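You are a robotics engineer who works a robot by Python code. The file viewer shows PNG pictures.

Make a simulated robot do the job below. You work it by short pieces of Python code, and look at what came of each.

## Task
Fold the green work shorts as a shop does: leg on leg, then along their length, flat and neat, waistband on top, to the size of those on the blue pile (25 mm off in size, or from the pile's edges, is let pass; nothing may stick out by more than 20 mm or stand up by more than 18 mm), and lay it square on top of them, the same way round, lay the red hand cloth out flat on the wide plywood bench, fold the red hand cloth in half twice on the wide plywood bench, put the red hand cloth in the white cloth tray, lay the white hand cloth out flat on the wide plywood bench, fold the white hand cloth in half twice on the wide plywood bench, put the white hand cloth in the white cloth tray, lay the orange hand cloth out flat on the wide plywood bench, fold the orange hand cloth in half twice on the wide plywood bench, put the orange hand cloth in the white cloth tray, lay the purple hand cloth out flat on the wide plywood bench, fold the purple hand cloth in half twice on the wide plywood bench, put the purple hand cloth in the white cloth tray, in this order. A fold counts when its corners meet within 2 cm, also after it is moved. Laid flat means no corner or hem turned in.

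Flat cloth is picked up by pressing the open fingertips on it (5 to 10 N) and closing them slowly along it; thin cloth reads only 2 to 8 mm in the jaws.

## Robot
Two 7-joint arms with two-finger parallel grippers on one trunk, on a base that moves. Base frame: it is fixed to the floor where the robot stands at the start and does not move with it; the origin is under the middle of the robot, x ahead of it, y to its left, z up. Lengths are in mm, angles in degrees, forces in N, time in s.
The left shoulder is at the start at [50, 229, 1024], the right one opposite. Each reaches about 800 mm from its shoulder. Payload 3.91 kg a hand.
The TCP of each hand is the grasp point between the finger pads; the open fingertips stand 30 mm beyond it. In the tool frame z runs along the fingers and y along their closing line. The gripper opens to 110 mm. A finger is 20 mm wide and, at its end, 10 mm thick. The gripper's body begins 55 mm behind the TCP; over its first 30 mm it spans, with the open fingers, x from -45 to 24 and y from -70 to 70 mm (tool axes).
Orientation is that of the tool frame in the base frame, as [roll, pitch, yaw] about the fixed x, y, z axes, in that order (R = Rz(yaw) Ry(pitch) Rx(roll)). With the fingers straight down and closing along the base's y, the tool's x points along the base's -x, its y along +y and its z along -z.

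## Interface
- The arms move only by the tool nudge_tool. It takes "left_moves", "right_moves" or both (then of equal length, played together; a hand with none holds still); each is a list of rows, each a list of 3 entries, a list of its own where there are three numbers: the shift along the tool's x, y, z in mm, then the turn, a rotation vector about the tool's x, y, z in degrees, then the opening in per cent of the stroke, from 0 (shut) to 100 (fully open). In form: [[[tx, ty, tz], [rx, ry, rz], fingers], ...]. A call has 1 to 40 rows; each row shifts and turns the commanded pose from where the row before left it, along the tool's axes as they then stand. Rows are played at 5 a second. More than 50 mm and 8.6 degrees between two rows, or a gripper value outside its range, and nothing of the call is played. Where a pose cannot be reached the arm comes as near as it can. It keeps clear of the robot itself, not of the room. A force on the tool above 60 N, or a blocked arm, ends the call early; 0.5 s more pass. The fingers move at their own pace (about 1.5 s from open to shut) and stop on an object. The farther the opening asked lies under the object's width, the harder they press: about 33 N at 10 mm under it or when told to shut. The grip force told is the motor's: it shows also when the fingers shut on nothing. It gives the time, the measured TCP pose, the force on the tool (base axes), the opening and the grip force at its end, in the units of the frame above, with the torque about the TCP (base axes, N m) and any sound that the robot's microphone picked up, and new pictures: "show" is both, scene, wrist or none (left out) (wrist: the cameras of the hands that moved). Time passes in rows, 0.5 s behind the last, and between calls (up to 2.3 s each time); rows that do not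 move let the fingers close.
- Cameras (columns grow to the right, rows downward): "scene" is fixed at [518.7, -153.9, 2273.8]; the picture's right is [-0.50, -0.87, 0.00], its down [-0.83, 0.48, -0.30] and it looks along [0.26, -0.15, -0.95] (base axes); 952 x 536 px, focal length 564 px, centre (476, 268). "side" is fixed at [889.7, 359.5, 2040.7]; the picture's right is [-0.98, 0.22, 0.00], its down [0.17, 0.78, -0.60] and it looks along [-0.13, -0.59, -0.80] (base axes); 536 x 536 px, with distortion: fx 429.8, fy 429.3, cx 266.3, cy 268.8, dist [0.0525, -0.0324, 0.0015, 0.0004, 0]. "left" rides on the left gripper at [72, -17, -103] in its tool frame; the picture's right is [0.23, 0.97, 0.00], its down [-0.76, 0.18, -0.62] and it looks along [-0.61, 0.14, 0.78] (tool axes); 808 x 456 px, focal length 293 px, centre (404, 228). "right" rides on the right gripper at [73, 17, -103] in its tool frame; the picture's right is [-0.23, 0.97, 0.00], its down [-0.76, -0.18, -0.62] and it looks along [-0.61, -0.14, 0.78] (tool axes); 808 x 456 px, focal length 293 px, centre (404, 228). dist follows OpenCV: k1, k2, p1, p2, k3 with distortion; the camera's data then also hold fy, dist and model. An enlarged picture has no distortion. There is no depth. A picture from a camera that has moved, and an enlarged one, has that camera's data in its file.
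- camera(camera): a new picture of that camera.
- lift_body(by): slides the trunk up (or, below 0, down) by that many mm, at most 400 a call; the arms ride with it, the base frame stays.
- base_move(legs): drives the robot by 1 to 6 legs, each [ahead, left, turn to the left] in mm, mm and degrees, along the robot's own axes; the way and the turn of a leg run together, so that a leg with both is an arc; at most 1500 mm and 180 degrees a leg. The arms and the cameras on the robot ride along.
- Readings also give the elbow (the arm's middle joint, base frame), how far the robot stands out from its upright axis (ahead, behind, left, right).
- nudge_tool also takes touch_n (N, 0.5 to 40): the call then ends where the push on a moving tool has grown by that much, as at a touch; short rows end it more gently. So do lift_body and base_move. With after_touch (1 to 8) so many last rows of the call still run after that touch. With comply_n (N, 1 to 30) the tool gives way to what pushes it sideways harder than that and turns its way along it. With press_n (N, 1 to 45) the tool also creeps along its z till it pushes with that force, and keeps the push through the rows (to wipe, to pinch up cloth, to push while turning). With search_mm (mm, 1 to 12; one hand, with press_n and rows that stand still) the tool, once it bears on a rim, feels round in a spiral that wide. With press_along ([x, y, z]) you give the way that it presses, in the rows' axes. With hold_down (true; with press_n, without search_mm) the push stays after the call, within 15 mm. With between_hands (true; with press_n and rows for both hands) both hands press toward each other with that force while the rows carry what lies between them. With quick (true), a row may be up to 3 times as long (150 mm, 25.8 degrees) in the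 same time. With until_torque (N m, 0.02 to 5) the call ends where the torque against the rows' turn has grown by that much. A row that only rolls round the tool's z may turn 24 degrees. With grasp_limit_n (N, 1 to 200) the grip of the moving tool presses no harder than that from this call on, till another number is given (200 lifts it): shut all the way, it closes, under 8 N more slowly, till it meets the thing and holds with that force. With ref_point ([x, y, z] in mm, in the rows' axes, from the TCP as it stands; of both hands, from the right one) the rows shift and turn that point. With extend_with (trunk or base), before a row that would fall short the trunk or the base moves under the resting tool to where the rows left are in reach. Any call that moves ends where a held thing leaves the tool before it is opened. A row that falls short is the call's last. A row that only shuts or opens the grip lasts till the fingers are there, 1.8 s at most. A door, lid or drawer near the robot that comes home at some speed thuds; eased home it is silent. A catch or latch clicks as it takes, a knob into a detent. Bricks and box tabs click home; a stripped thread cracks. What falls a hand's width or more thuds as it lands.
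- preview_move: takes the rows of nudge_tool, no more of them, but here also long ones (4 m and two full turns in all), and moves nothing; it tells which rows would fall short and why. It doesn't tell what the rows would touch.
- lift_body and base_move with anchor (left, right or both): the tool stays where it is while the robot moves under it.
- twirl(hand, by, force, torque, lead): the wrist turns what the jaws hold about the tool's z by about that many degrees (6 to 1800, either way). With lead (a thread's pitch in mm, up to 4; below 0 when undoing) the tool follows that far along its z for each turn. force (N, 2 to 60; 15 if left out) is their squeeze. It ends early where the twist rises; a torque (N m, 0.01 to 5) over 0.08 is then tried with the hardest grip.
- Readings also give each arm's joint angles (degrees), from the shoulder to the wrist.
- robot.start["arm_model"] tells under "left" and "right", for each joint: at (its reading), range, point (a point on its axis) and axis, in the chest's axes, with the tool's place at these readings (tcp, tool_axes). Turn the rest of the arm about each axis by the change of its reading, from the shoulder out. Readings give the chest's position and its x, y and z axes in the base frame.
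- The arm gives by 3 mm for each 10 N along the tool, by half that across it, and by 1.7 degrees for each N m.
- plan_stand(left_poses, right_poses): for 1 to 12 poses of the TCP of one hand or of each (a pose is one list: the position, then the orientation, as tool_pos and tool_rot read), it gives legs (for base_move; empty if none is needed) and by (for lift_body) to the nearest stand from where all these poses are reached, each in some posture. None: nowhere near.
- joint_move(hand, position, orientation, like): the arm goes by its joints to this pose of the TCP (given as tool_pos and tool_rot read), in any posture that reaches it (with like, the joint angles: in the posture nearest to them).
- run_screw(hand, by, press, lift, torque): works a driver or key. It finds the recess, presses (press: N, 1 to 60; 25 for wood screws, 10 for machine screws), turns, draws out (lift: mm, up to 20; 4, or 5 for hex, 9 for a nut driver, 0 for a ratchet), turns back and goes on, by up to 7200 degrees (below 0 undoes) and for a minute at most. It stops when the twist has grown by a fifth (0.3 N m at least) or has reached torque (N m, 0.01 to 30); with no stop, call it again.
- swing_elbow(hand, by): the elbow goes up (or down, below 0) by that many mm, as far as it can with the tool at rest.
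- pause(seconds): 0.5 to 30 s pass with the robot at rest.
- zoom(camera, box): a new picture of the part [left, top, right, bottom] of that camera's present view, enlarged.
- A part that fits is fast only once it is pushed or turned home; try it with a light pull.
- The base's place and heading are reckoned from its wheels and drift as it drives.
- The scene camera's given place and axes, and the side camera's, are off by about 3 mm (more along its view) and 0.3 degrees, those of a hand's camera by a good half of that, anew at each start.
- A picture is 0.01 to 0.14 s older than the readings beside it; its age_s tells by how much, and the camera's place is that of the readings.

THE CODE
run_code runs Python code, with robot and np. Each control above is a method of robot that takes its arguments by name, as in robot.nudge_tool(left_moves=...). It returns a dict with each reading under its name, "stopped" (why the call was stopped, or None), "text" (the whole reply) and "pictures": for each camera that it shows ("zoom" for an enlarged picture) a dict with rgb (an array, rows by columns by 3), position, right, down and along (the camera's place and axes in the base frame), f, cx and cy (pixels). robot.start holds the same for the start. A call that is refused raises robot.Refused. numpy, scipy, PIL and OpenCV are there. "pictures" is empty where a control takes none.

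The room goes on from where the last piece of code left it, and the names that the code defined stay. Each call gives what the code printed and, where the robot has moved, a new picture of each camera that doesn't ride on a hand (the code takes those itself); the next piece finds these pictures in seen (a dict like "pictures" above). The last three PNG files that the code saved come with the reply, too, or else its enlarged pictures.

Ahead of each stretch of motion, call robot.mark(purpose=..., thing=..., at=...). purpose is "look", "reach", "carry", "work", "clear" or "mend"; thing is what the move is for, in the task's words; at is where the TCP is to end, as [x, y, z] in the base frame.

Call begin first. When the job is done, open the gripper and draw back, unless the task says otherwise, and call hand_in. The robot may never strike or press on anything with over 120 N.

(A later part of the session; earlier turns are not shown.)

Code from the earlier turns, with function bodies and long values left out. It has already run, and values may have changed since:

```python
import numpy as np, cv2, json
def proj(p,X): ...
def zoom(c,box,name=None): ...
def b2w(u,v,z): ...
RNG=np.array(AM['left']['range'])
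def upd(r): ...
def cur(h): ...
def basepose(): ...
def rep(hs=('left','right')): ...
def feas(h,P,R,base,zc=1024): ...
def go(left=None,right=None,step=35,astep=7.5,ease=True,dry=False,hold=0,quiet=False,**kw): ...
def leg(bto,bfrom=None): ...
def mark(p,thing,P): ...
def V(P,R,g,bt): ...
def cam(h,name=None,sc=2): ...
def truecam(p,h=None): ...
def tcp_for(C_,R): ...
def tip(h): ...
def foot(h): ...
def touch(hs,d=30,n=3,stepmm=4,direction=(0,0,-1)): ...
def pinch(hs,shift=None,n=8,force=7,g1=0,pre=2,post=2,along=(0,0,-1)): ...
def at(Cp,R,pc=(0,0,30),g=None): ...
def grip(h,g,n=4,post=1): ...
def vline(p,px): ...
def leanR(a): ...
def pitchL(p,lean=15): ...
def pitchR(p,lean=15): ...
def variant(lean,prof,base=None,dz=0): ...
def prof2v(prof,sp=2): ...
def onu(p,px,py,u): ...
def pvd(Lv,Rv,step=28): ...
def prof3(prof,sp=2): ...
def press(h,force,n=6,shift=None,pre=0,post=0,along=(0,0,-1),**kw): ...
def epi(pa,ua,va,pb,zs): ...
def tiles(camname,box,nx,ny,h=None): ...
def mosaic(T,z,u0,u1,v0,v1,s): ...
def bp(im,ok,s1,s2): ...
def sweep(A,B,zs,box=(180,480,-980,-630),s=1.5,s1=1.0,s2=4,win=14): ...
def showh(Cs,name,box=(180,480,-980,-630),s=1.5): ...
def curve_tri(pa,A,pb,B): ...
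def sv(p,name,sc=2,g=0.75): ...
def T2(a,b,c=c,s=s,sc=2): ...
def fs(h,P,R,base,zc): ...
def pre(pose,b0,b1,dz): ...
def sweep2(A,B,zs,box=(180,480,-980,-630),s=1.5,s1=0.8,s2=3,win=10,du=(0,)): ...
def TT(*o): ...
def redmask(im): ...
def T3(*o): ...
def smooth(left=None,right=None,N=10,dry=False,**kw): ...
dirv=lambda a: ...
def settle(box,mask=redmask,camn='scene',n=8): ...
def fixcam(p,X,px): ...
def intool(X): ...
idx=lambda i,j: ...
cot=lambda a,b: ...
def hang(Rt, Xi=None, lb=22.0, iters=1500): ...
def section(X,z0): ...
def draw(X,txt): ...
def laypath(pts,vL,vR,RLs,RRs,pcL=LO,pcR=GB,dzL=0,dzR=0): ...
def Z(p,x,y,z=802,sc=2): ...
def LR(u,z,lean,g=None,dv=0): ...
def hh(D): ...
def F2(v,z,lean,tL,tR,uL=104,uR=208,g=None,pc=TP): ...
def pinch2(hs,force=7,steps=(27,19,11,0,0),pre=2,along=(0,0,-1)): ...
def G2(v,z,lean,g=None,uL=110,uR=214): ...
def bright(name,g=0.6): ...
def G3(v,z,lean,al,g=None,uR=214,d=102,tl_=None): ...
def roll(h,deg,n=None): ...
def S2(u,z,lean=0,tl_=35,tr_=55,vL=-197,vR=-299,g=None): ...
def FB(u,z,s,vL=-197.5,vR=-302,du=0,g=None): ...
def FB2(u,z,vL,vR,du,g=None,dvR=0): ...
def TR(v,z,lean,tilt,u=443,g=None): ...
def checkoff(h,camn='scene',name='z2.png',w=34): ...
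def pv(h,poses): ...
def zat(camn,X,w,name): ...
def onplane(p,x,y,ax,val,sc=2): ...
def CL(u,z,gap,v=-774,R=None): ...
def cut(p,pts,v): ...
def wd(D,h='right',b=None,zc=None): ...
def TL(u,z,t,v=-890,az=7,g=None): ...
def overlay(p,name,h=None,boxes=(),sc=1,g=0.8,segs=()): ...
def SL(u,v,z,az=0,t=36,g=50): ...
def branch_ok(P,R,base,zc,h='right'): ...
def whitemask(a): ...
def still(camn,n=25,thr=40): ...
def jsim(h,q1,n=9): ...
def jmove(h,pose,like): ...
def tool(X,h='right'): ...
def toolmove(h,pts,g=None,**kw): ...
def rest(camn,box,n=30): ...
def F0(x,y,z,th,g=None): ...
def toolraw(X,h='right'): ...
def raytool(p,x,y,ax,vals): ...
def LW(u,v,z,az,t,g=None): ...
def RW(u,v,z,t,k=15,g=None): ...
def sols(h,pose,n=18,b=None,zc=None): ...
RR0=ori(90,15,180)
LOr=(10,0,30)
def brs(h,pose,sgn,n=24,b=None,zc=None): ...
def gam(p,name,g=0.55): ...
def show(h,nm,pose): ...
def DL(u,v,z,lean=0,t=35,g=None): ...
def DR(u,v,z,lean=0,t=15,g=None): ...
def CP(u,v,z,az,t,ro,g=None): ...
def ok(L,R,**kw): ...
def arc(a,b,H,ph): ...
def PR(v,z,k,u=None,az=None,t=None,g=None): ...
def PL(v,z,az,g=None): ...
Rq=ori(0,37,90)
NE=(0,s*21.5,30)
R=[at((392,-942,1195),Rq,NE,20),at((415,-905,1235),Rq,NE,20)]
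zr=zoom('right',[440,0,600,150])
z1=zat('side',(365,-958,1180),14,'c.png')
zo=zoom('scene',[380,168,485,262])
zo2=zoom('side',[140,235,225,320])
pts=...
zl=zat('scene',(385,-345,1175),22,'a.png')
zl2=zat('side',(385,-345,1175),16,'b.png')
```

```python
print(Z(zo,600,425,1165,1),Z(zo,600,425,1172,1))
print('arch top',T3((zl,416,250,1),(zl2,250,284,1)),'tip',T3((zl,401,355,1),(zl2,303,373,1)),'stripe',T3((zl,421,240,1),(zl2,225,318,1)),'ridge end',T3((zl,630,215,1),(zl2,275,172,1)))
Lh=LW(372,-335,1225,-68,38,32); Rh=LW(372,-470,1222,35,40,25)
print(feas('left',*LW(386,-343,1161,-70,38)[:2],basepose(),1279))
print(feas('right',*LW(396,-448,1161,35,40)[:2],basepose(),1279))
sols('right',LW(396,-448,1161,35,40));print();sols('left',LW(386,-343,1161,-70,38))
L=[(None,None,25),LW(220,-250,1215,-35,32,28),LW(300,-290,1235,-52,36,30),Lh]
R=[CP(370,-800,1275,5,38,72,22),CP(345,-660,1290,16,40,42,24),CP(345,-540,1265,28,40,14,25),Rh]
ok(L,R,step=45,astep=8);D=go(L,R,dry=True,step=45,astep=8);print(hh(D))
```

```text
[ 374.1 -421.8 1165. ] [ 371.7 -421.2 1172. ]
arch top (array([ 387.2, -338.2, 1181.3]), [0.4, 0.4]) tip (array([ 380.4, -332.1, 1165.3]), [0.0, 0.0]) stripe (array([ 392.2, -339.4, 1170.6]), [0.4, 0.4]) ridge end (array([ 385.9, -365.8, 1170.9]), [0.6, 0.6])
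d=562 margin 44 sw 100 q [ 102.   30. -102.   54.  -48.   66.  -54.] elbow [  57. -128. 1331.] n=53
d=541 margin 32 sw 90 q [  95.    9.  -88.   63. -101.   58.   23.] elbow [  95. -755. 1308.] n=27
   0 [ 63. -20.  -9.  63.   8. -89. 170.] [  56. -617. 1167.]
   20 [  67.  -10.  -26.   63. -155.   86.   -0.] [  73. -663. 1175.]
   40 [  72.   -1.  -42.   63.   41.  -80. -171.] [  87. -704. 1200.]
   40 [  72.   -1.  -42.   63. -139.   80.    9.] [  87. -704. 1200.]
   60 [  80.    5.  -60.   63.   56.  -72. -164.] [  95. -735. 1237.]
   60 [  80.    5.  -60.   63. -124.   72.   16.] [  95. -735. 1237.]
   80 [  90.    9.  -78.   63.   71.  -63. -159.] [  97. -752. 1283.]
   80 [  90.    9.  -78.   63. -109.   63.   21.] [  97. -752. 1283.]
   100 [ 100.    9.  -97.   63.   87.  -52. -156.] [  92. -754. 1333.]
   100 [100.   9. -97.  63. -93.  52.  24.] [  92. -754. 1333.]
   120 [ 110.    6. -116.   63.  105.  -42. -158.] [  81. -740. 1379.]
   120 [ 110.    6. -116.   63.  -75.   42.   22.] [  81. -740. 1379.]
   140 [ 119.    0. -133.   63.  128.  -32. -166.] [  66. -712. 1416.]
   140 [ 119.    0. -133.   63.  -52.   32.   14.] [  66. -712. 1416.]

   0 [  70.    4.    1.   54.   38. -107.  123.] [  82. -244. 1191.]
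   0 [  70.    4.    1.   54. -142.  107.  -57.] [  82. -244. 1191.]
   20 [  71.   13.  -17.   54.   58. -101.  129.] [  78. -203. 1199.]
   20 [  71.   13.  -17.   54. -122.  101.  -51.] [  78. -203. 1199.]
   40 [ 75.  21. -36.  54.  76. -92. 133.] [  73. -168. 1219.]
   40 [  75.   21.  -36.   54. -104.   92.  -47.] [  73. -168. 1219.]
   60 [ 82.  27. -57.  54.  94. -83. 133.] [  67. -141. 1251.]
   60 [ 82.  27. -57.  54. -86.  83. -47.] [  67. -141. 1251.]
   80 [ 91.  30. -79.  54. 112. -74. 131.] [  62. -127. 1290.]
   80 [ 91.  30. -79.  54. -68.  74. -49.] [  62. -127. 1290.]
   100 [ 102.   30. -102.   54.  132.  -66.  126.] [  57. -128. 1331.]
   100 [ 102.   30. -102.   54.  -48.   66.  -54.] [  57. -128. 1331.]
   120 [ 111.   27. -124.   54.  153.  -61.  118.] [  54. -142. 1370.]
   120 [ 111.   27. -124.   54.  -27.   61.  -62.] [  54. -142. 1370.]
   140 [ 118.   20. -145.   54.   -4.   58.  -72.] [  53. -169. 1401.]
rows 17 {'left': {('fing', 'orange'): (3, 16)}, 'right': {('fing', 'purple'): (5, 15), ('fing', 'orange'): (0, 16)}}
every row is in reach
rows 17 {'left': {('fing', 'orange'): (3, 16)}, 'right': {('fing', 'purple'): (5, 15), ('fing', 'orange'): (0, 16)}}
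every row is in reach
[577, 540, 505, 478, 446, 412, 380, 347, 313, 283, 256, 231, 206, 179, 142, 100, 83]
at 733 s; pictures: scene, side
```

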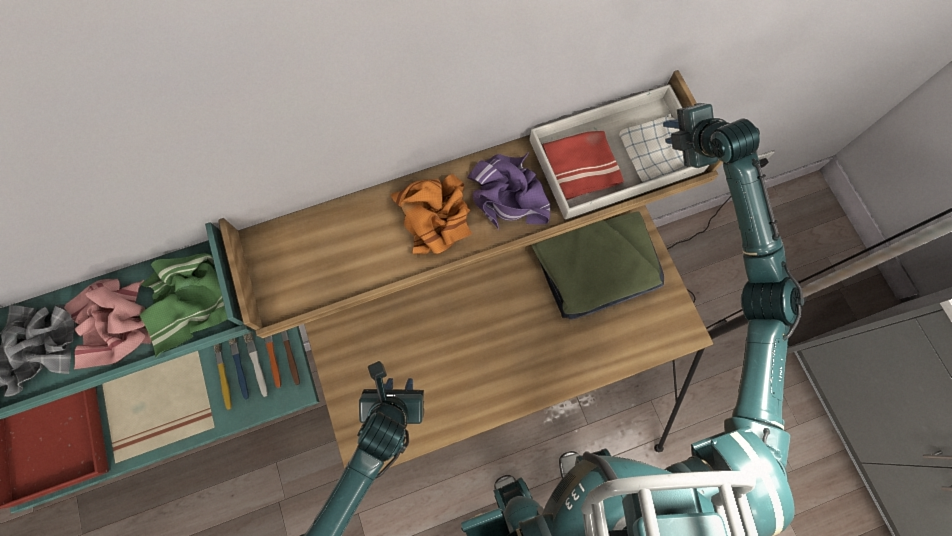

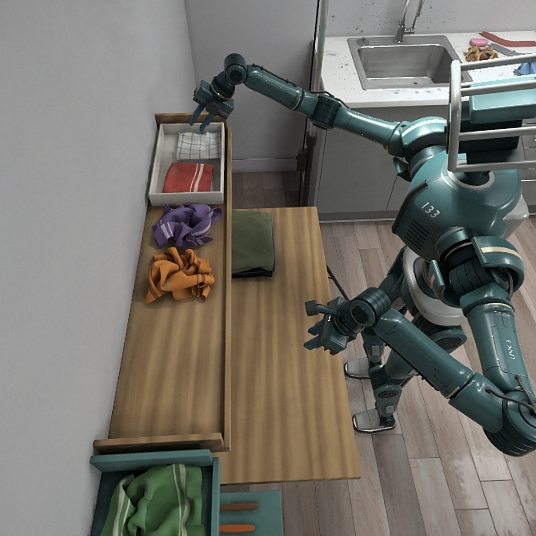

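```python
print(RNG)
b1=np.array([-264,-497,0.3]);b2=np.array([-395,-476,0.])
def show(n,h,pose,b,zc):
    print(n)
    for sg in(-1,1):
        s=[x for x in brs(h,pose,sg,b=b,zc=zc) if x[0] in(40,60,80)]
        print('   ',sg,s)
for zc in(1279,):
  show('pull','right',LW(115,-520,1200,28,40),b1,zc)
show('pull b2','right',LW(115,-520,1200,28,40),b2,1279)
show('lay a','right',LW(334,-545,1053,28,60),b2,1130)
show('lay b','right',LW(190,-545,948,28,45),b2,1130)
show('lay c','right',LW(56,-545,808,28,27),b2,1130)
show('fold1','right',at((175,-562,806),RR0,LOr),b2,1130)
show('fold1 hang','right',at((-30,-562,905),RR0,LOr),b2,1130)
show('f2 a','right',CP(25,-455,900,25,50,0),b2,1130)
show('f2 b','right',CP(-5,-310,801,15,87,-90),b2,1130)
show('f2 c','right',CP(10,-579,822,-3,80,80),b2,1130)
```

```text
[[ -66.  170.]
 [ -23.  147.]
 [-147.  147.]
 [   2.  144.]
 [-164.  164.]
 [-115.  115.]
 [-172.  172.]]
pull
    -1 [(60, [73, 20, -51, 135, 58, -113, -117])]
    1 [(60, [73, 20, -51, 135, -122, 113, 63])]
pull b2
    -1 [(60, [74, 26, -53, 112, 56, -95, -139])]
    1 [(60, [74, 26, -53, 112, -124, 95, 41])]
lay a
    -1 [(60, [77, 22, -57, 70, 53, -52, -165])]
    1 [(60, [77, 22, -57, 70, -127, 52, 15])]
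lay b
    -1 [(60, [61, 31, -56, 102, 45, -73, -149])]
    1 [(60, [61, 31, -56, 102, -135, 73, 31])]
lay c
    -1 [(60, [47, 33, -64, 115, 39, -83, -139])]
    1 [(60, [47, 33, -64, 115, -141, 83, 41])]
fold1
    -1 [(60, [63, 17, -61, 63, 70, -86, -52])]
    1 [(60, [63, 17, -61, 63, -110, 86, 128])]
fold1 hang
    -1 [(60, [57, 35, -55, 122, 77, -101, -13])]
    1 [(60, [57, 35, -55, 122, -103, 101, 167])]
f2 a
    -1 [(60, [52, 24, -76, 130, 14, -89, -116])]
    1 []
f2 b
    -1 [(60, [41, -7, -111, 84, -45, -91, -167])]
    1 [(60, [41, -7, -111, 84, 135, 91, 13])]
f2 c
    -1 [(60, [36, 34, -100, 122, -48, -97, -2])]
    1 []
at 733 s; pictures: none, as the robot has not moved
```

```python
Lh=LW(378,-330,1226,-70,38,32); Rh=LW(376,-462,1226,32,40,25)
L=[(None,None,25),LW(220,-250,1215,-35,32,28),LW(300,-290,1238,-52,36,30),Lh]
R=[CP(370,-800,1275,5,38,72,22),CP(345,-660,1290,16,40,42,24),CP(345,-540,1268,26,40,14,25),Rh]
if ok(L,R,step=45,astep=8):
    mark('reach','orange hand cloth',LW(396,-448,1161,32,40)[0]);go(L,R,step=45,astep=8)
    zs=zoom('scene',[600,90,710,200]);gam(zs,'a.png',0.9)
    z1=zat('scene',(358,-965,1185),20,'b.png');gam(z1,'b.png',0.6)
    z2=zat('scene',(480,-965,1180),28,'c.png')
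```

```text
rows 17 {'left': {('fing', 'orange'): (4, 16)}, 'right': {('fing', 'purple'): (11, 15), ('fing', 'orange'): (4, 16)}}
every row is in reach
{"left joints allow a turn about the tool's z of": [120.0, -240.0], "right joints allow a turn about the tool's z of": [360.0, -20.0]}
t 736.9 stopped None base [-263.9 -496.9    0.3] chest z 1279.0
  left [ 374.3 -319.1 1255.9] [-69.9  37.9  -0.3] w 34.0 gf 0.0 F [-0.8  0.7 -1. ] q [106.  32. -98.  49. -50.  77. -54.] elb [  44. -122. 1353.]
  right [ 366.4 -469.  1256. ] [32.1 40.3  0.1] w 26.2 gf 0.0 F [-0.1 -0.6 -0.2] q [  89.    6.  -64.   65.   62.  -76. -157.] elb [  93. -745. 1285.]
at 737 s; pictures: scene, side, a.png, b.png, c.png
```

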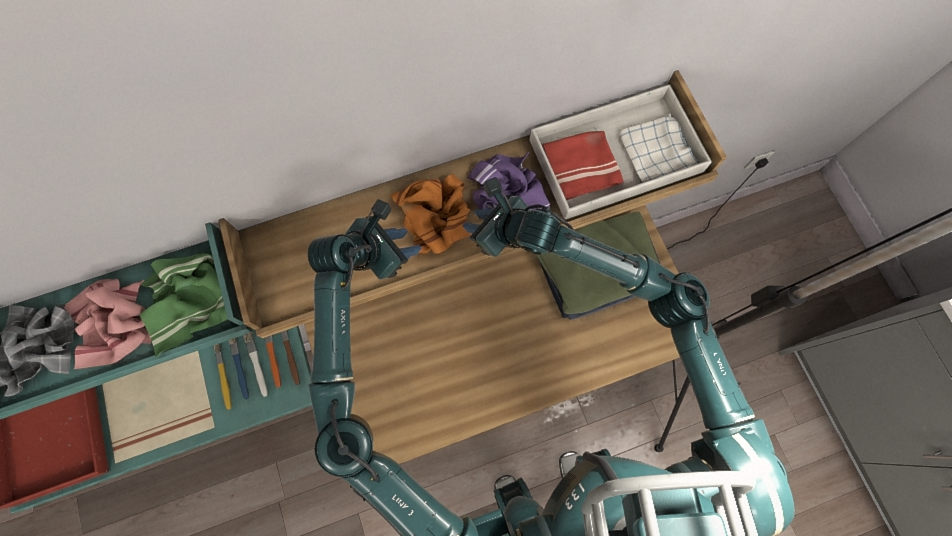

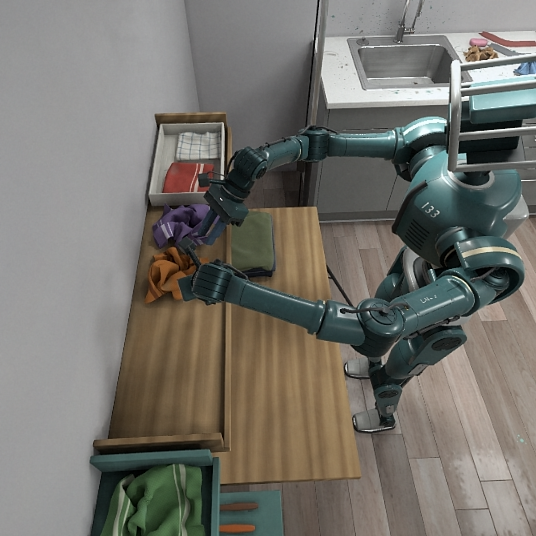

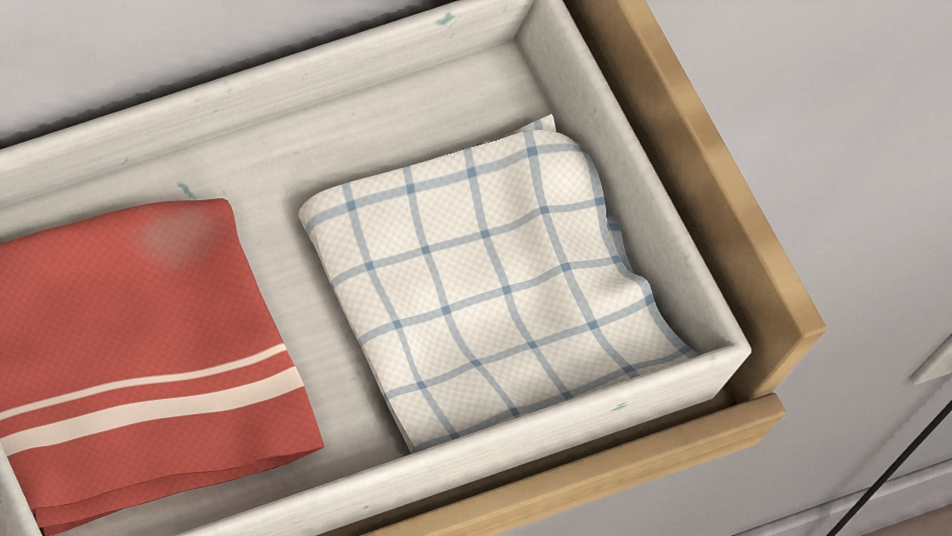

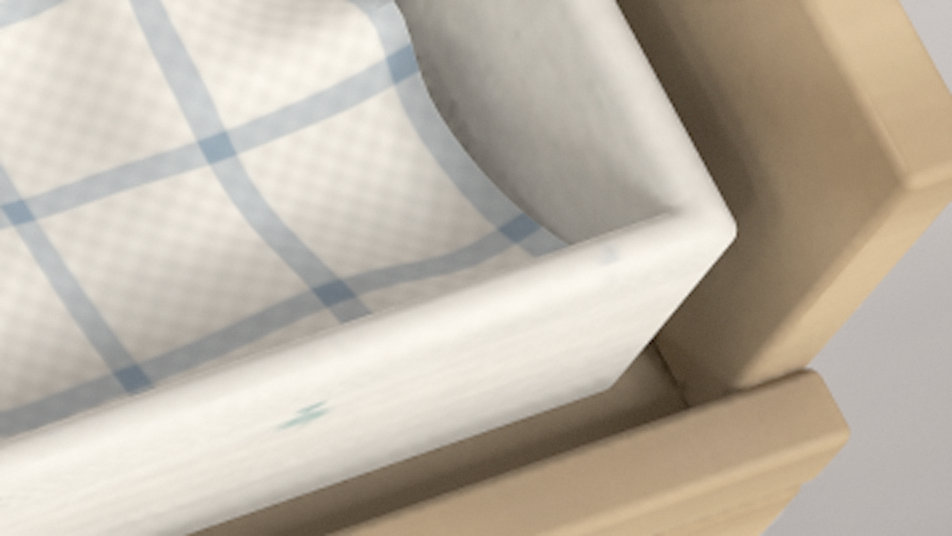

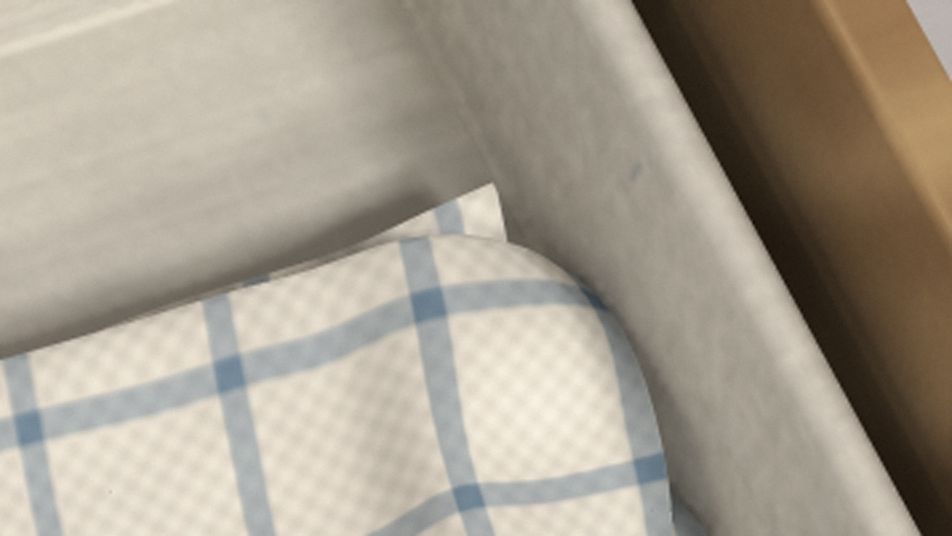

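```python
z3=zat('side',(480,-965,1182),12,'a.png')
z4=zat('side',(362,-965,1185),10,'b.png');gam(z4,'b.png',0.6)
pr=cam('right','c.png')
```

```text
at 737 s; pictures: a.png, b.png, c.png
```

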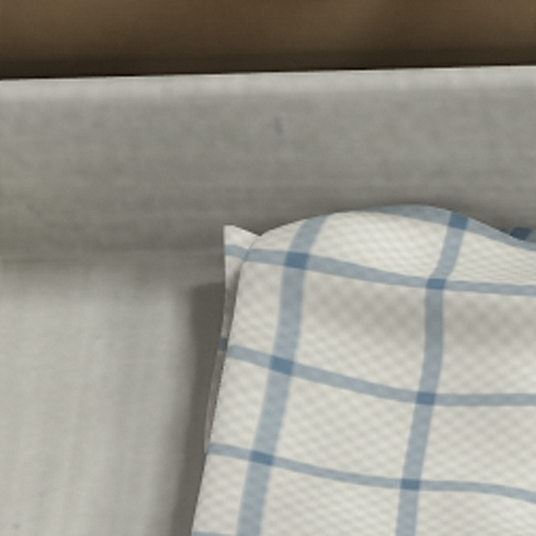

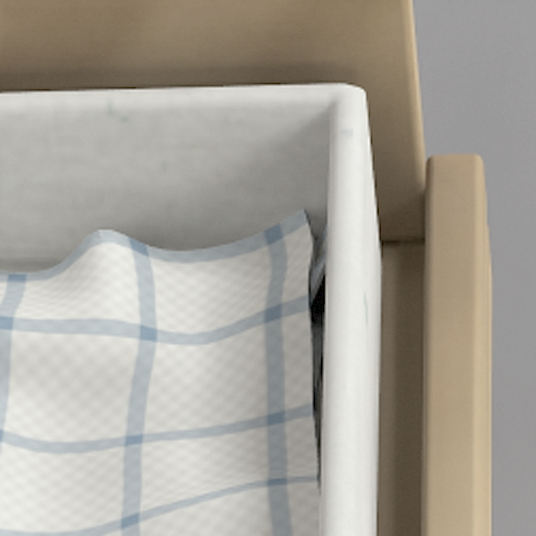

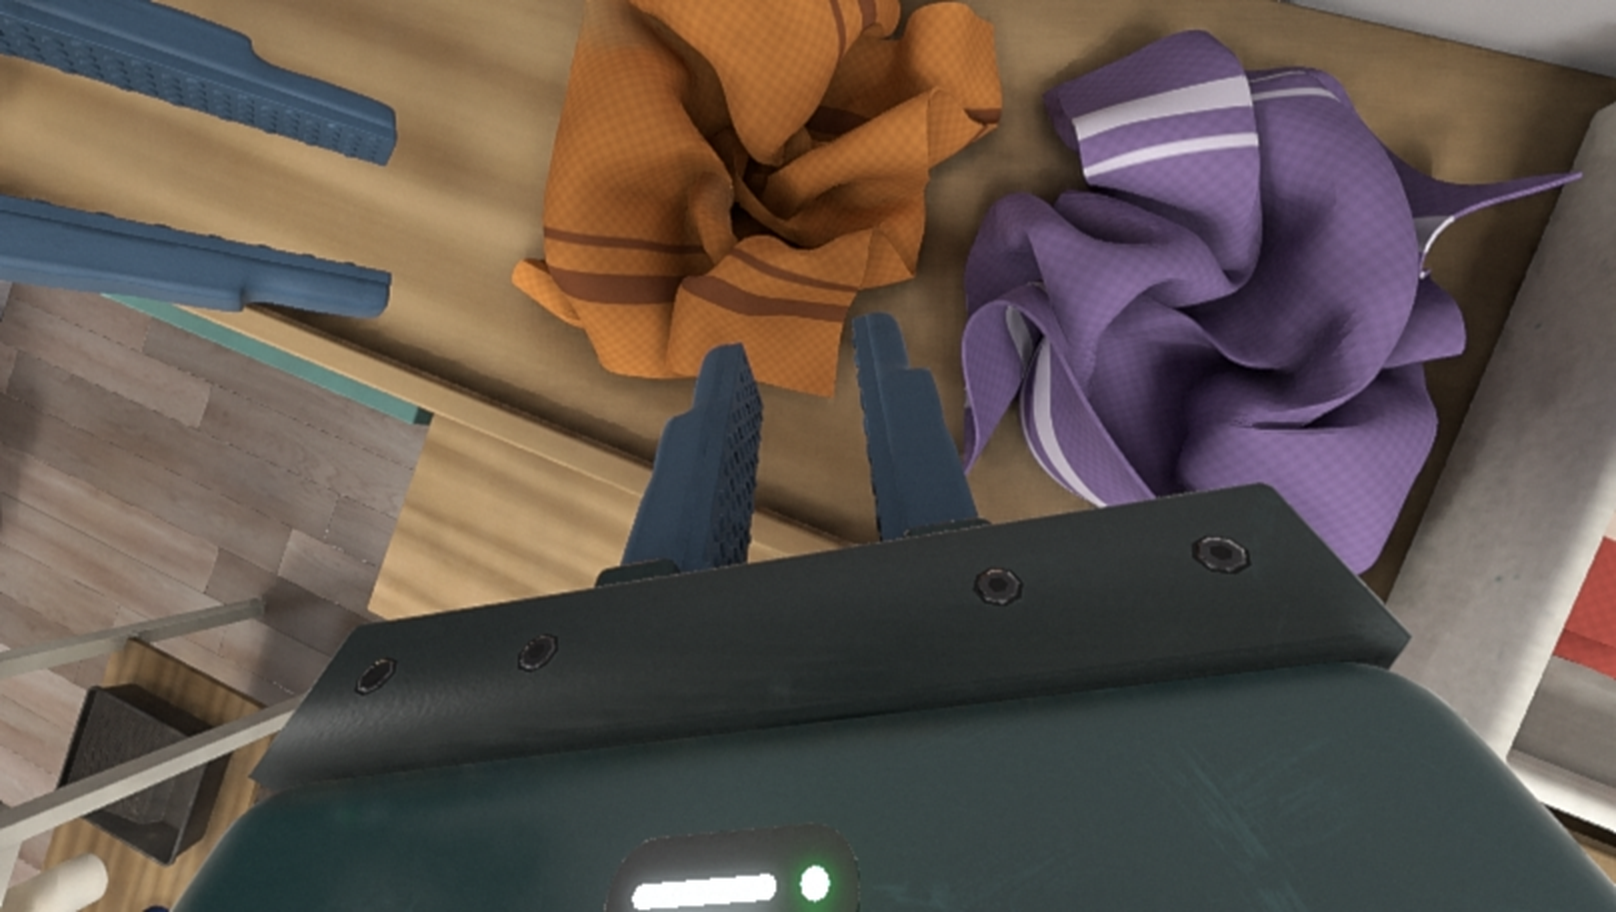

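```python
M=T3((z2,493,183,1),(z3,224,225,1));print('M',M)
print('c1',T3((z2,428,303,1),(z3,295,260,1)),'c2',T3((z2,650,467,1),(z3,457,221,1)),'crease at stripe',T3((z2,413,239,1),(z3,247,254,1)))
for z in (1176,1180,1184,1188): print(z,'cross',Z(z2,597,298,z,1),'edge',Z(z2,560,265,z,1))
print('top corner stripe',T3((z1,517,229,1),(z4,273,232,1)))
```

```text
M (array([ 487. , -967.2, 1190.7]), [0.7, 0.7])
c1 (array([ 470.5, -947.5, 1196. ]), [0.6, 0.6]) c2 (array([ 440.1, -968.6, 1189.2]), [0.5, 0.5]) crease at stripe (array([ 480.3, -950. , 1195.9]), [0.7, 0.7])
1176 cross [ 471.6 -981.1 1176. ] edge [ 478.1 -978.5 1176. ]
1180 cross [ 469.8 -978.7 1180. ] edge [ 476.3 -976.2 1180. ]
1184 cross [ 468.  -976.3 1184. ] edge [ 474.5 -973.8 1184. ]
1188 cross [ 466.2 -973.9 1188. ] edge [ 472.7 -971.4 1188. ]
top corner stripe (array([ 360.2, -970.4, 1189.5]), [0.5, 0.5])
at 737 s; pictures: none, as the robot has not moved
```

```python
pl=cam('left','a.png')
tr=truecam(pr,'right');tl=truecam(pl,'left')
for z in (1158,1162,1166): print(z,'RF',Z(tr,834,395,z),'stripe edge',Z(tr,846,320,z+3))
print(T3((tr,834,395,2),(zo2,428,140,1)),T3((tr,834,395,2),(zo,703,374,1)))
print(proj(tl,b2w(380.4,-332.1,1165.3))*2,proj(tl,b2w(378.3,-463.5,1168.5))*2)
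```

```text
1158 RF [ 381.8 -457.6 1158. ] stripe edge [ 409.8 -451.7 1161. ]
1162 RF [ 381.5 -458.2 1162. ] stripe edge [ 409.  -452.4 1165. ]
1166 RF [ 381.2 -458.7 1166. ] stripe edge [ 408.2 -453.  1169. ]
(array([ 379. , -459.8, 1172.7]), [1.7, 1.7]) (array([ 379.1, -461.5, 1172.3]), [2.4, 2.4])
[774.8 394. ] [958.7  96.3]
at 737 s; pictures: a.png
```

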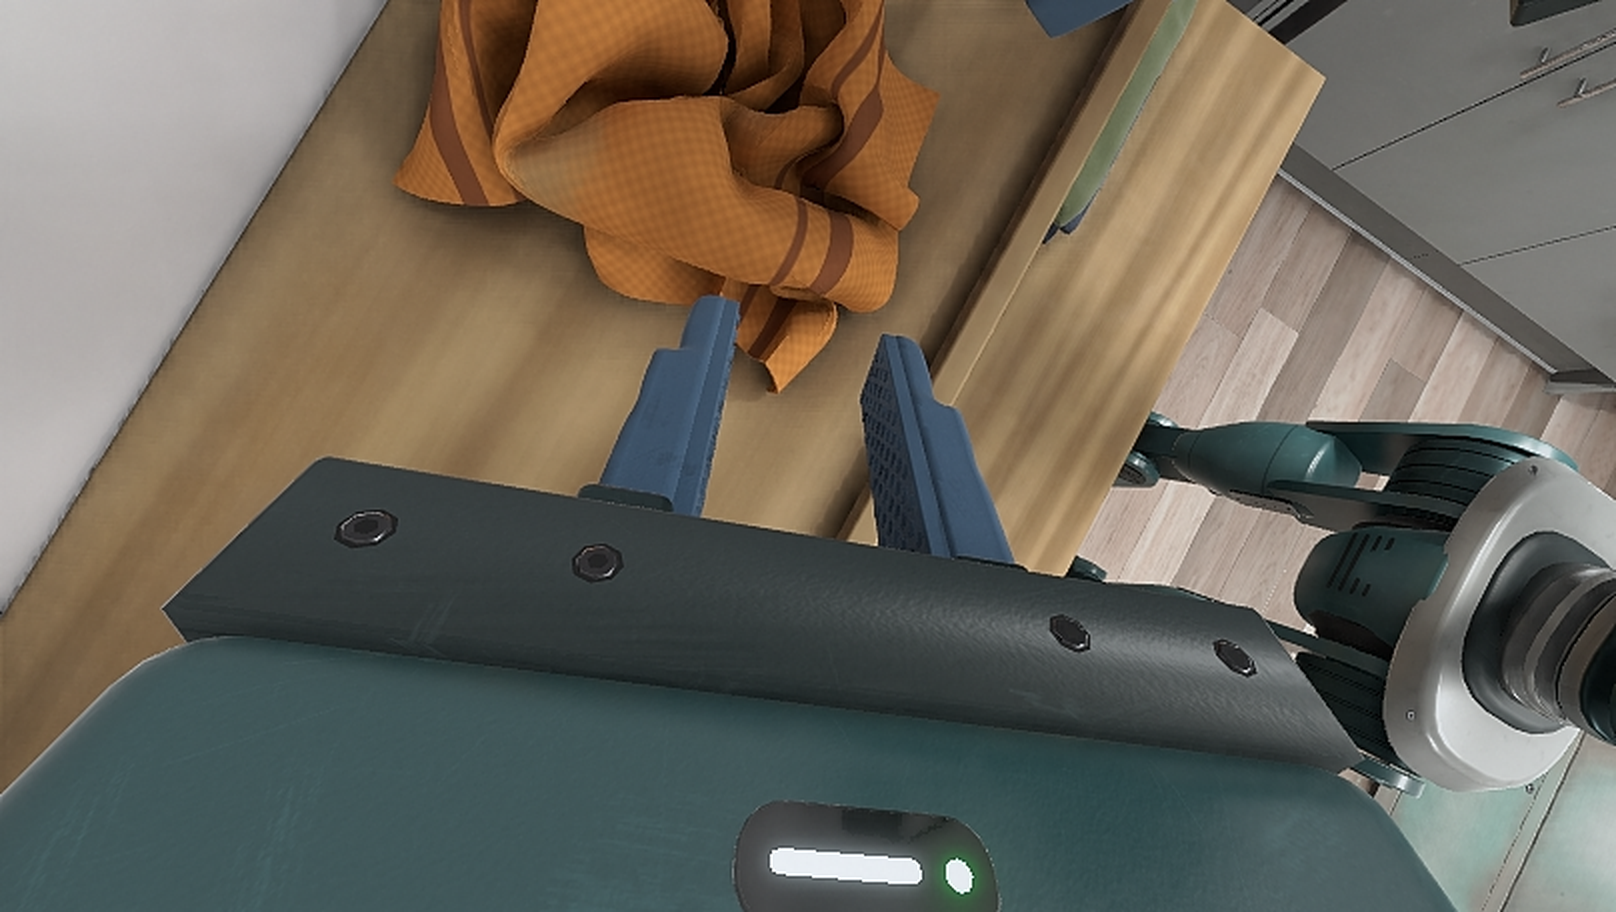

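```python
for z in (1160,1164): print(z,'LF',Z(tl,778,393,z),'stripe edge',Z(tl,757,360,z+4),'front bulge',Z(tl,835,322,z+6))
def foot(p,pose,name,box=None,sc=2,gap=None):
    P_,R_,g=pose;hw=(g*1.1 if gap is None else gap)/2;segs=[]
    for s_ in(1,-1):
        c=[P_+R_@[x_,s_*y_,30] for x_,y_ in((-10,hw),(10,hw),(10,hw+10),(-10,hw+10))]
        segs+=[(c[i],c[(i+1)%4]) for i in range(4)]
    overlay(p,name,segs=segs,sc=sc)
Lg=LW(384,-341,1161,-76,38,32);Rg=LW(399,-444,1161,32,40,25)
zl=truecam(zoom('left',[320,110,480,220]),'left');foot(zl,Lg,'a.png',sc=1)
zr=truecam(zoom('right',[320,110,480,220]),'right');foot(zr,Rg,'b.png',sc=1)
```

```text
1160 LF [ 379.4 -333.7 1160. ] stripe edge [ 392.4 -339.6 1164. ] front bulge [ 374.9 -366.6 1166. ]
1164 LF [ 379.6 -333.2 1164. ] stripe edge [ 392.3 -339.  1168. ] front bulge [ 375.2 -365.6 1170. ]
at 737 s; pictures: a.png, b.png
```

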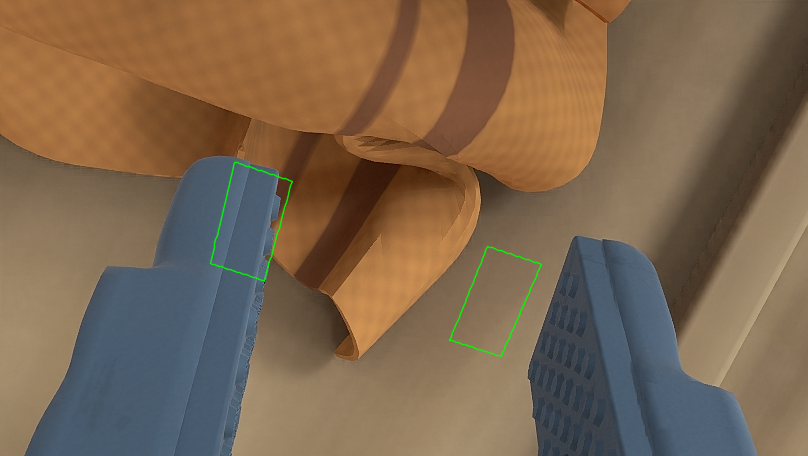

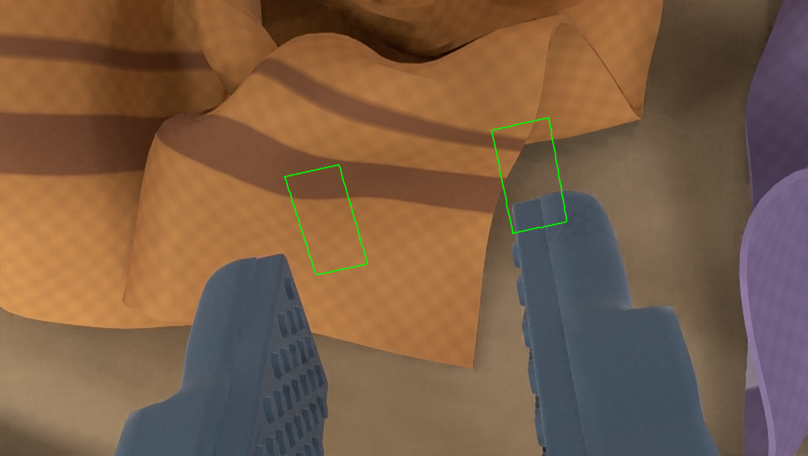

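```python
L=[LW(383,-338,1195,-75,39,31),LW(384,-341,1166,-76,39,30)]
R=[LW(390,-446,1200,36,39,24),LW(396,-439,1166,38,39,24)]
if ok(L,R,step=16):
    D=go(L,R,step=16,dry=True);print(hh(D))
    mark('reach','orange hand cloth',R[-1][0]);go(L,R,step=16)
    pl=cam('left');pr=cam('right')
    zl=zoom('left',[310,100,490,230]);gam(zl,'a.png',0.8);zr=zoom('right',[310,100,490,230]);gam(zr,'b.png',0.8)
```

```text
rows 6 {'left': {('fing', 'orange'): (-28, 3), ('fing', 'shelf'): (11, 5)}, 'right': {('fing', 'purple'): (14, 5), ('fing', 'orange'): (-30, 3), ('body', 'purple'): (-12, 5), ('body', 'orange'): (8, 5), ('fing', 'shelf'): (11, 5)}}
every row is in reach
rows 6 {'left': {('fing', 'orange'): (-28, 3), ('fing', 'shelf'): (11, 5)}, 'right': {('fing', 'purple'): (14, 5), ('fing', 'orange'): (-30, 3), ('body', 'purple'): (-12, 5), ('body', 'orange'): (8, 5), ('fing', 'shelf'): (11, 5)}}
every row is in reach
[79, 70, 63, 58, 56, 55]
{"left joints allow a turn about the tool's z of": [110.0, -250.0], "right joints allow a turn about the tool's z of": [360.0, 0.0]}
t 738.6 stopped None base [-263.9 -496.9    0.3] chest z 1279.0
  left [ 381.7 -330.5 1195.6] [-75.7  39.3   0.4] w 34.0 gf 0.1 F [-0.8  0.9 -0.8] q [ 99.  30. -96.  46. -49.  75. -64.] elb [  57. -132. 1319.]
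  right [ 387.1 -445.6 1195.8] [37.8 38.8  0. ] w 26.2 gf 0.1 F [-0.1 -0.7  0. ] q [  85.    1.  -65.   55.   63.  -69. -168.] elb [  93. -716. 1261.]
at 739 s; pictures: scene, side, a.png, b.png
```

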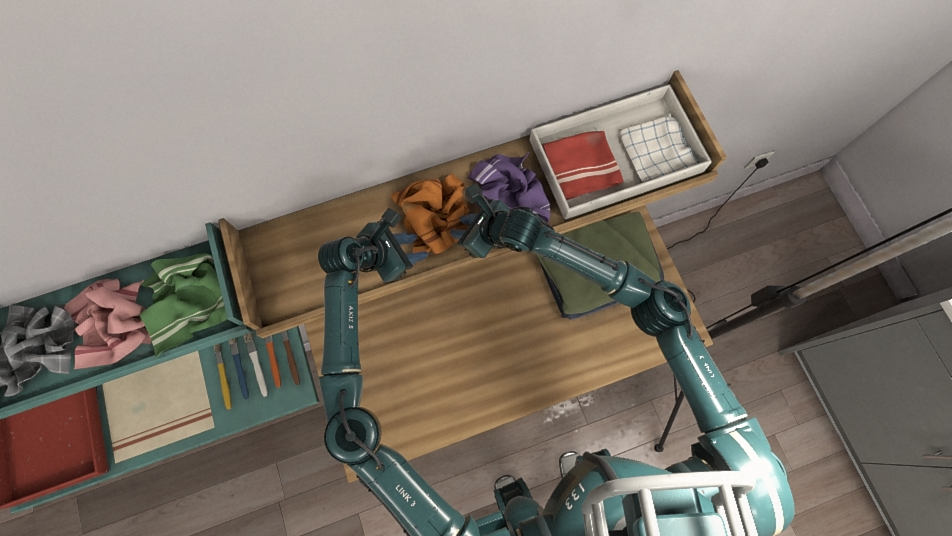

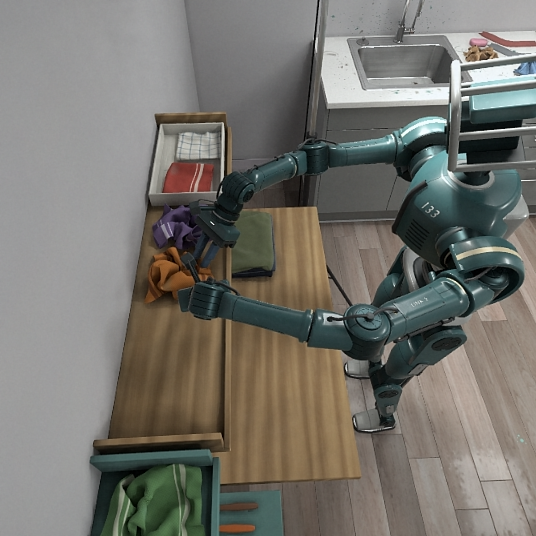

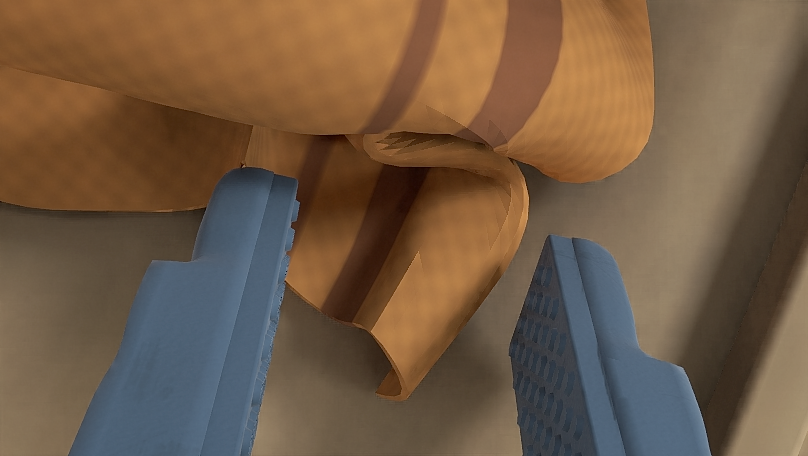

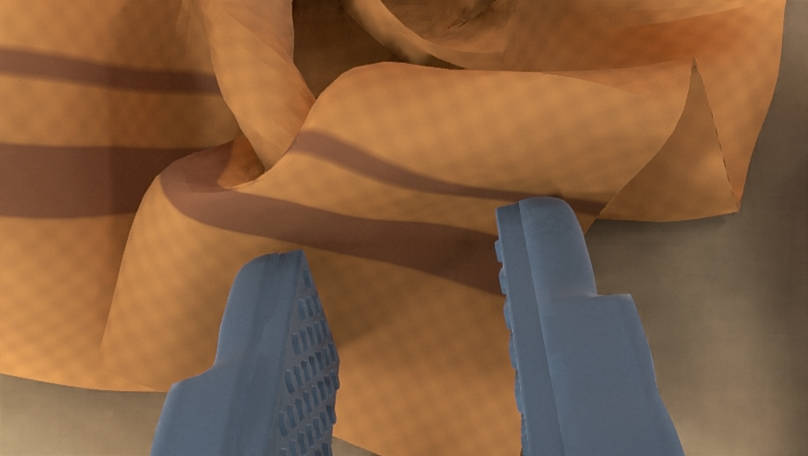

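```python
mark('work','orange hand cloth',cur('right')[0]+[0,0,-5])
pinch2(['left','right'],force=6,steps=(22,16,9,0,0),pre=2)
zl=zoom('left',[310,100,490,230]);gam(zl,'a.png',0.8);zr=zoom('right',[310,100,490,230]);gam(zr,'b.png',0.8)
```

```text
{'left_mean force': [-4.65, 2.09, 5.07], 'right_mean force': [-0.57, -0.64, 5.63]}
t 745.9 stopped None base [-263.9 -496.9    0.3] chest z 1279.3
  left [ 378.5 -330.5 1188.9] [-76.2  39.5   0.1] w 2.5 gf 28.1 F [-5.4  0.9  5.6] q [ 98.  30. -95.  46. -49.  75. -64.] elb [  56. -131. 1314.]
  right [ 385.  -446.1 1192.7] [37.9 39.3 -0. ] w 2.8 gf 8.7 F [-0.9 -0.6  6.2] q [  84.    2.  -65.   56.   62.  -69. -168.] elb [  92. -719. 1257.]
left LO [ 381.2 -341.5 1159.4] tip [ 383.1 -349.  1165.8]
right LO [ 393.9 -439.2 1163.2] tip [ 400.  -434.4 1169.5]
at 746 s; pictures: scene, side, a.png, b.png
```

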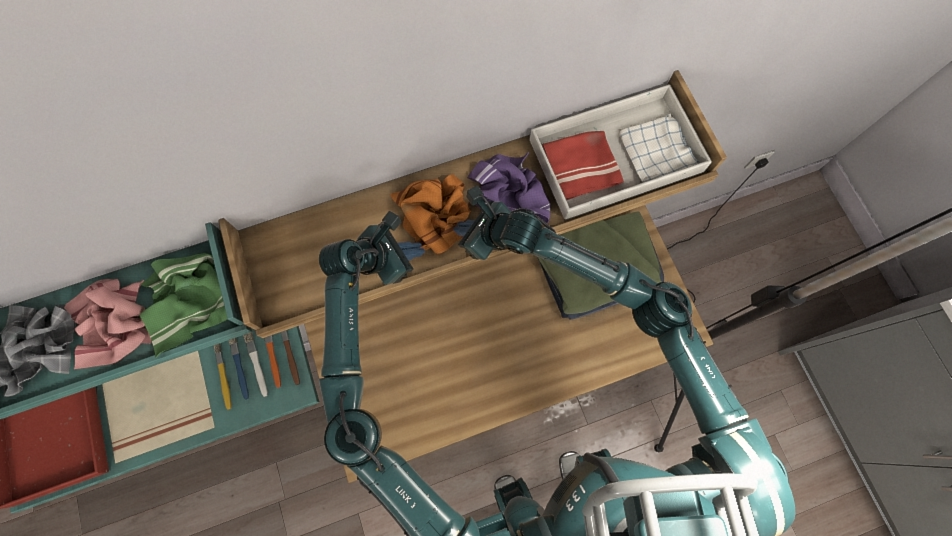

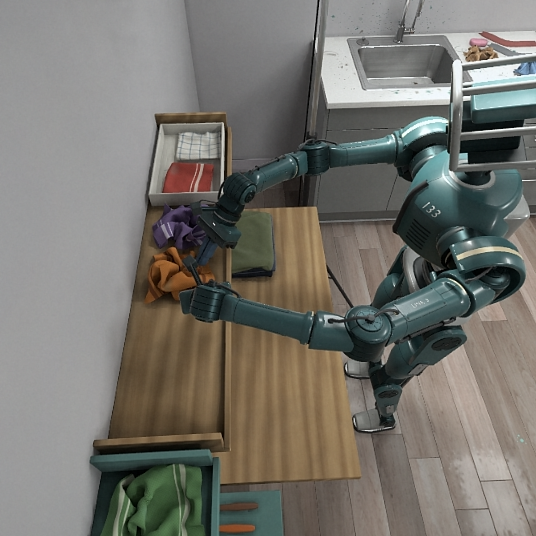

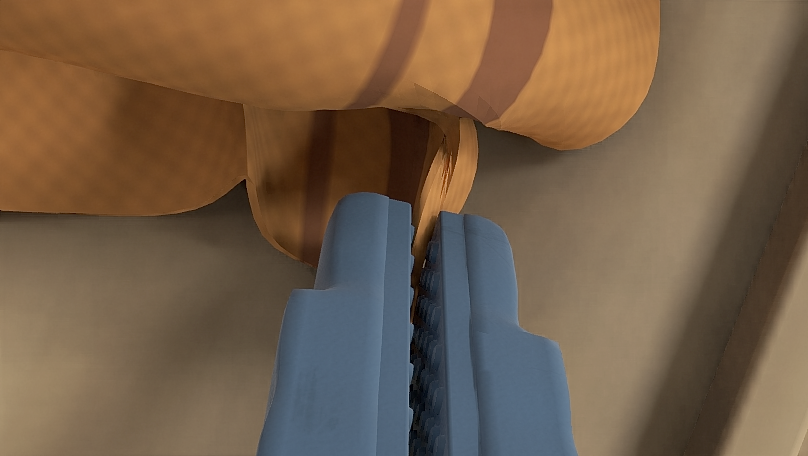

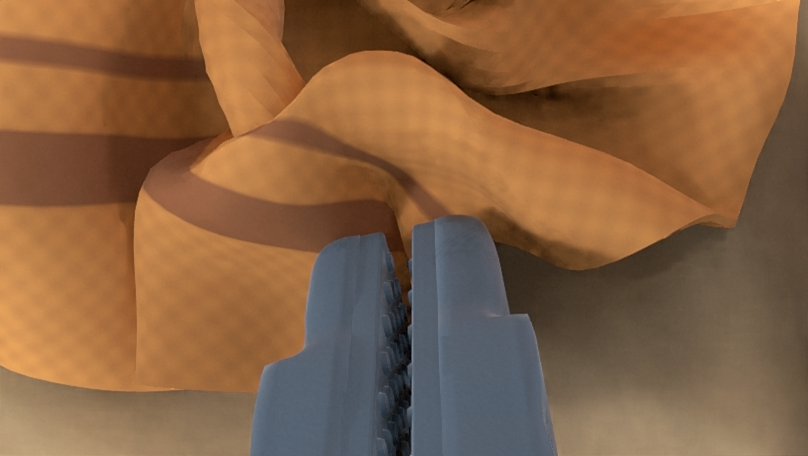

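```python
z0=[0,0,0]
r=upd(robot.nudge_tool(right_moves=[[z0,z0,9],[z0,z0,0],[z0,z0,0]]));rep(['right'])
# plan: lift, spread and draw back off the shelf
L=[LW(378,-338,1195,-74,39,0),LW(350,-325,1250,-62,40,0),LW(300,-312,1280,-50,42,0)]
R=[LW(388,-445,1200,35,39,0),LW(358,-478,1252,31,40,0),LW(300,-512,1280,28,42,0)]
ok(L,R,step=25)
```

```text
t 757.9 stopped None base [-263.9 -496.9    0.3] chest z 1279.3
  right [ 386.8 -445.7 1193.1] [37.7 39.  -0.1] w 0.7 gf 0.9 F [-0.5 -0.7  1.5] q [  85.    1.  -65.   55.   62.  -69. -168.] elb [  93. -716. 1258.]
rows 9 {'left': {('fing', 'shelf'): (12, 0), ('fing', 'orange'): (-24, 1)}, 'right': {('fing', 'shelf'): (17, 0), ('fing', 'orange'): (-29, 1), ('body', 'purple'): (-6, 0), ('body', 'orange'): (12, 0)}}
every row is in reach
at 758 s; pictures: scene, side
```

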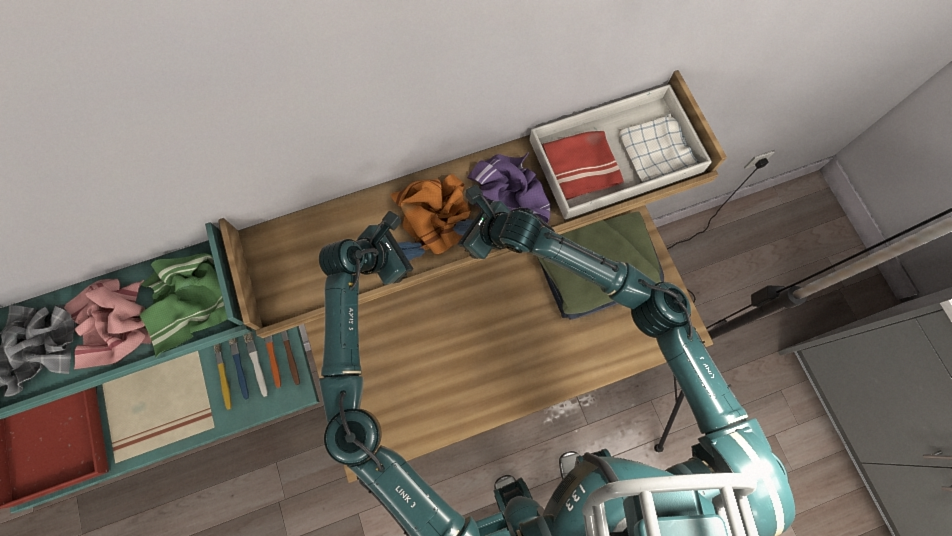

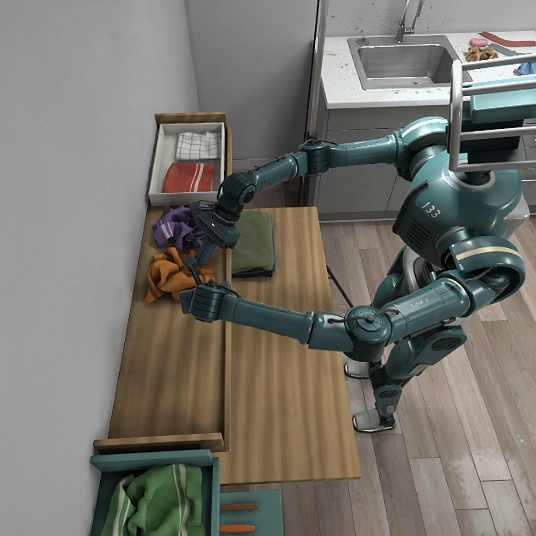

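```python
print(r['text'][:900])
zr=zoom('right',[310,100,490,230]);gam(zr,'a.png',0.8)
zs=zat('side',(392,-440,1170),14,'b.png');gam(zs,'b.png',0.8)
zl=zoom('left',[380,0,560,100]);gam(zl,'c.png',0.8)
```

```text
time: 757.9
left_tool_pos: [909.6, -204.2, 1188.9]
left_tool_rot: [179.9, -39.5, -86.3]
left_contact_force: [-6.0, 2.4, 6.0]
left_mean force: [-6.56, 2.3, 6.12]
left_torque: [-0.26, 0.16, -0.04]
left_gripper_width: 2.5
left_grasp_force: 29.3
left_joint angles: [97.6, 30.3, -95.4, 46.2, -49.0, 74.9, -64.5]
left_elbow: [624.9, 27.0, 1314.0]
right_tool_pos: [898.0, -330.3, 1193.1]
right_tool_rot: [179.9, -39.0, 28.0]
right_contact_force: [-0.6, -0.6, 1.5]
right_mean force: [-0.43, -0.64, 0.21]
right_torque: [0.1, -0.05, 0.06]
right_gripper_width: 0.7
right_grasp_force: 0.9
right_joint angles: [84.6, 1.3, -64.6, 54.9, 62.5, -68.9, -168.0]
right_elbow: [560.0, -556.1, 1257.9]
right joints allow a turn about the tool's z of: [360.0, 0.0]
trunk travel left (down, up): [-499.0, 4.0]
robot x, y, heading: [246.5, -278.7, -9.6]
stands out: [700.0, 300.0, 420.0, 300.0]
chest position: [240.4, -280.5
at 758 s; pictures: a.png, b.png, c.png
```

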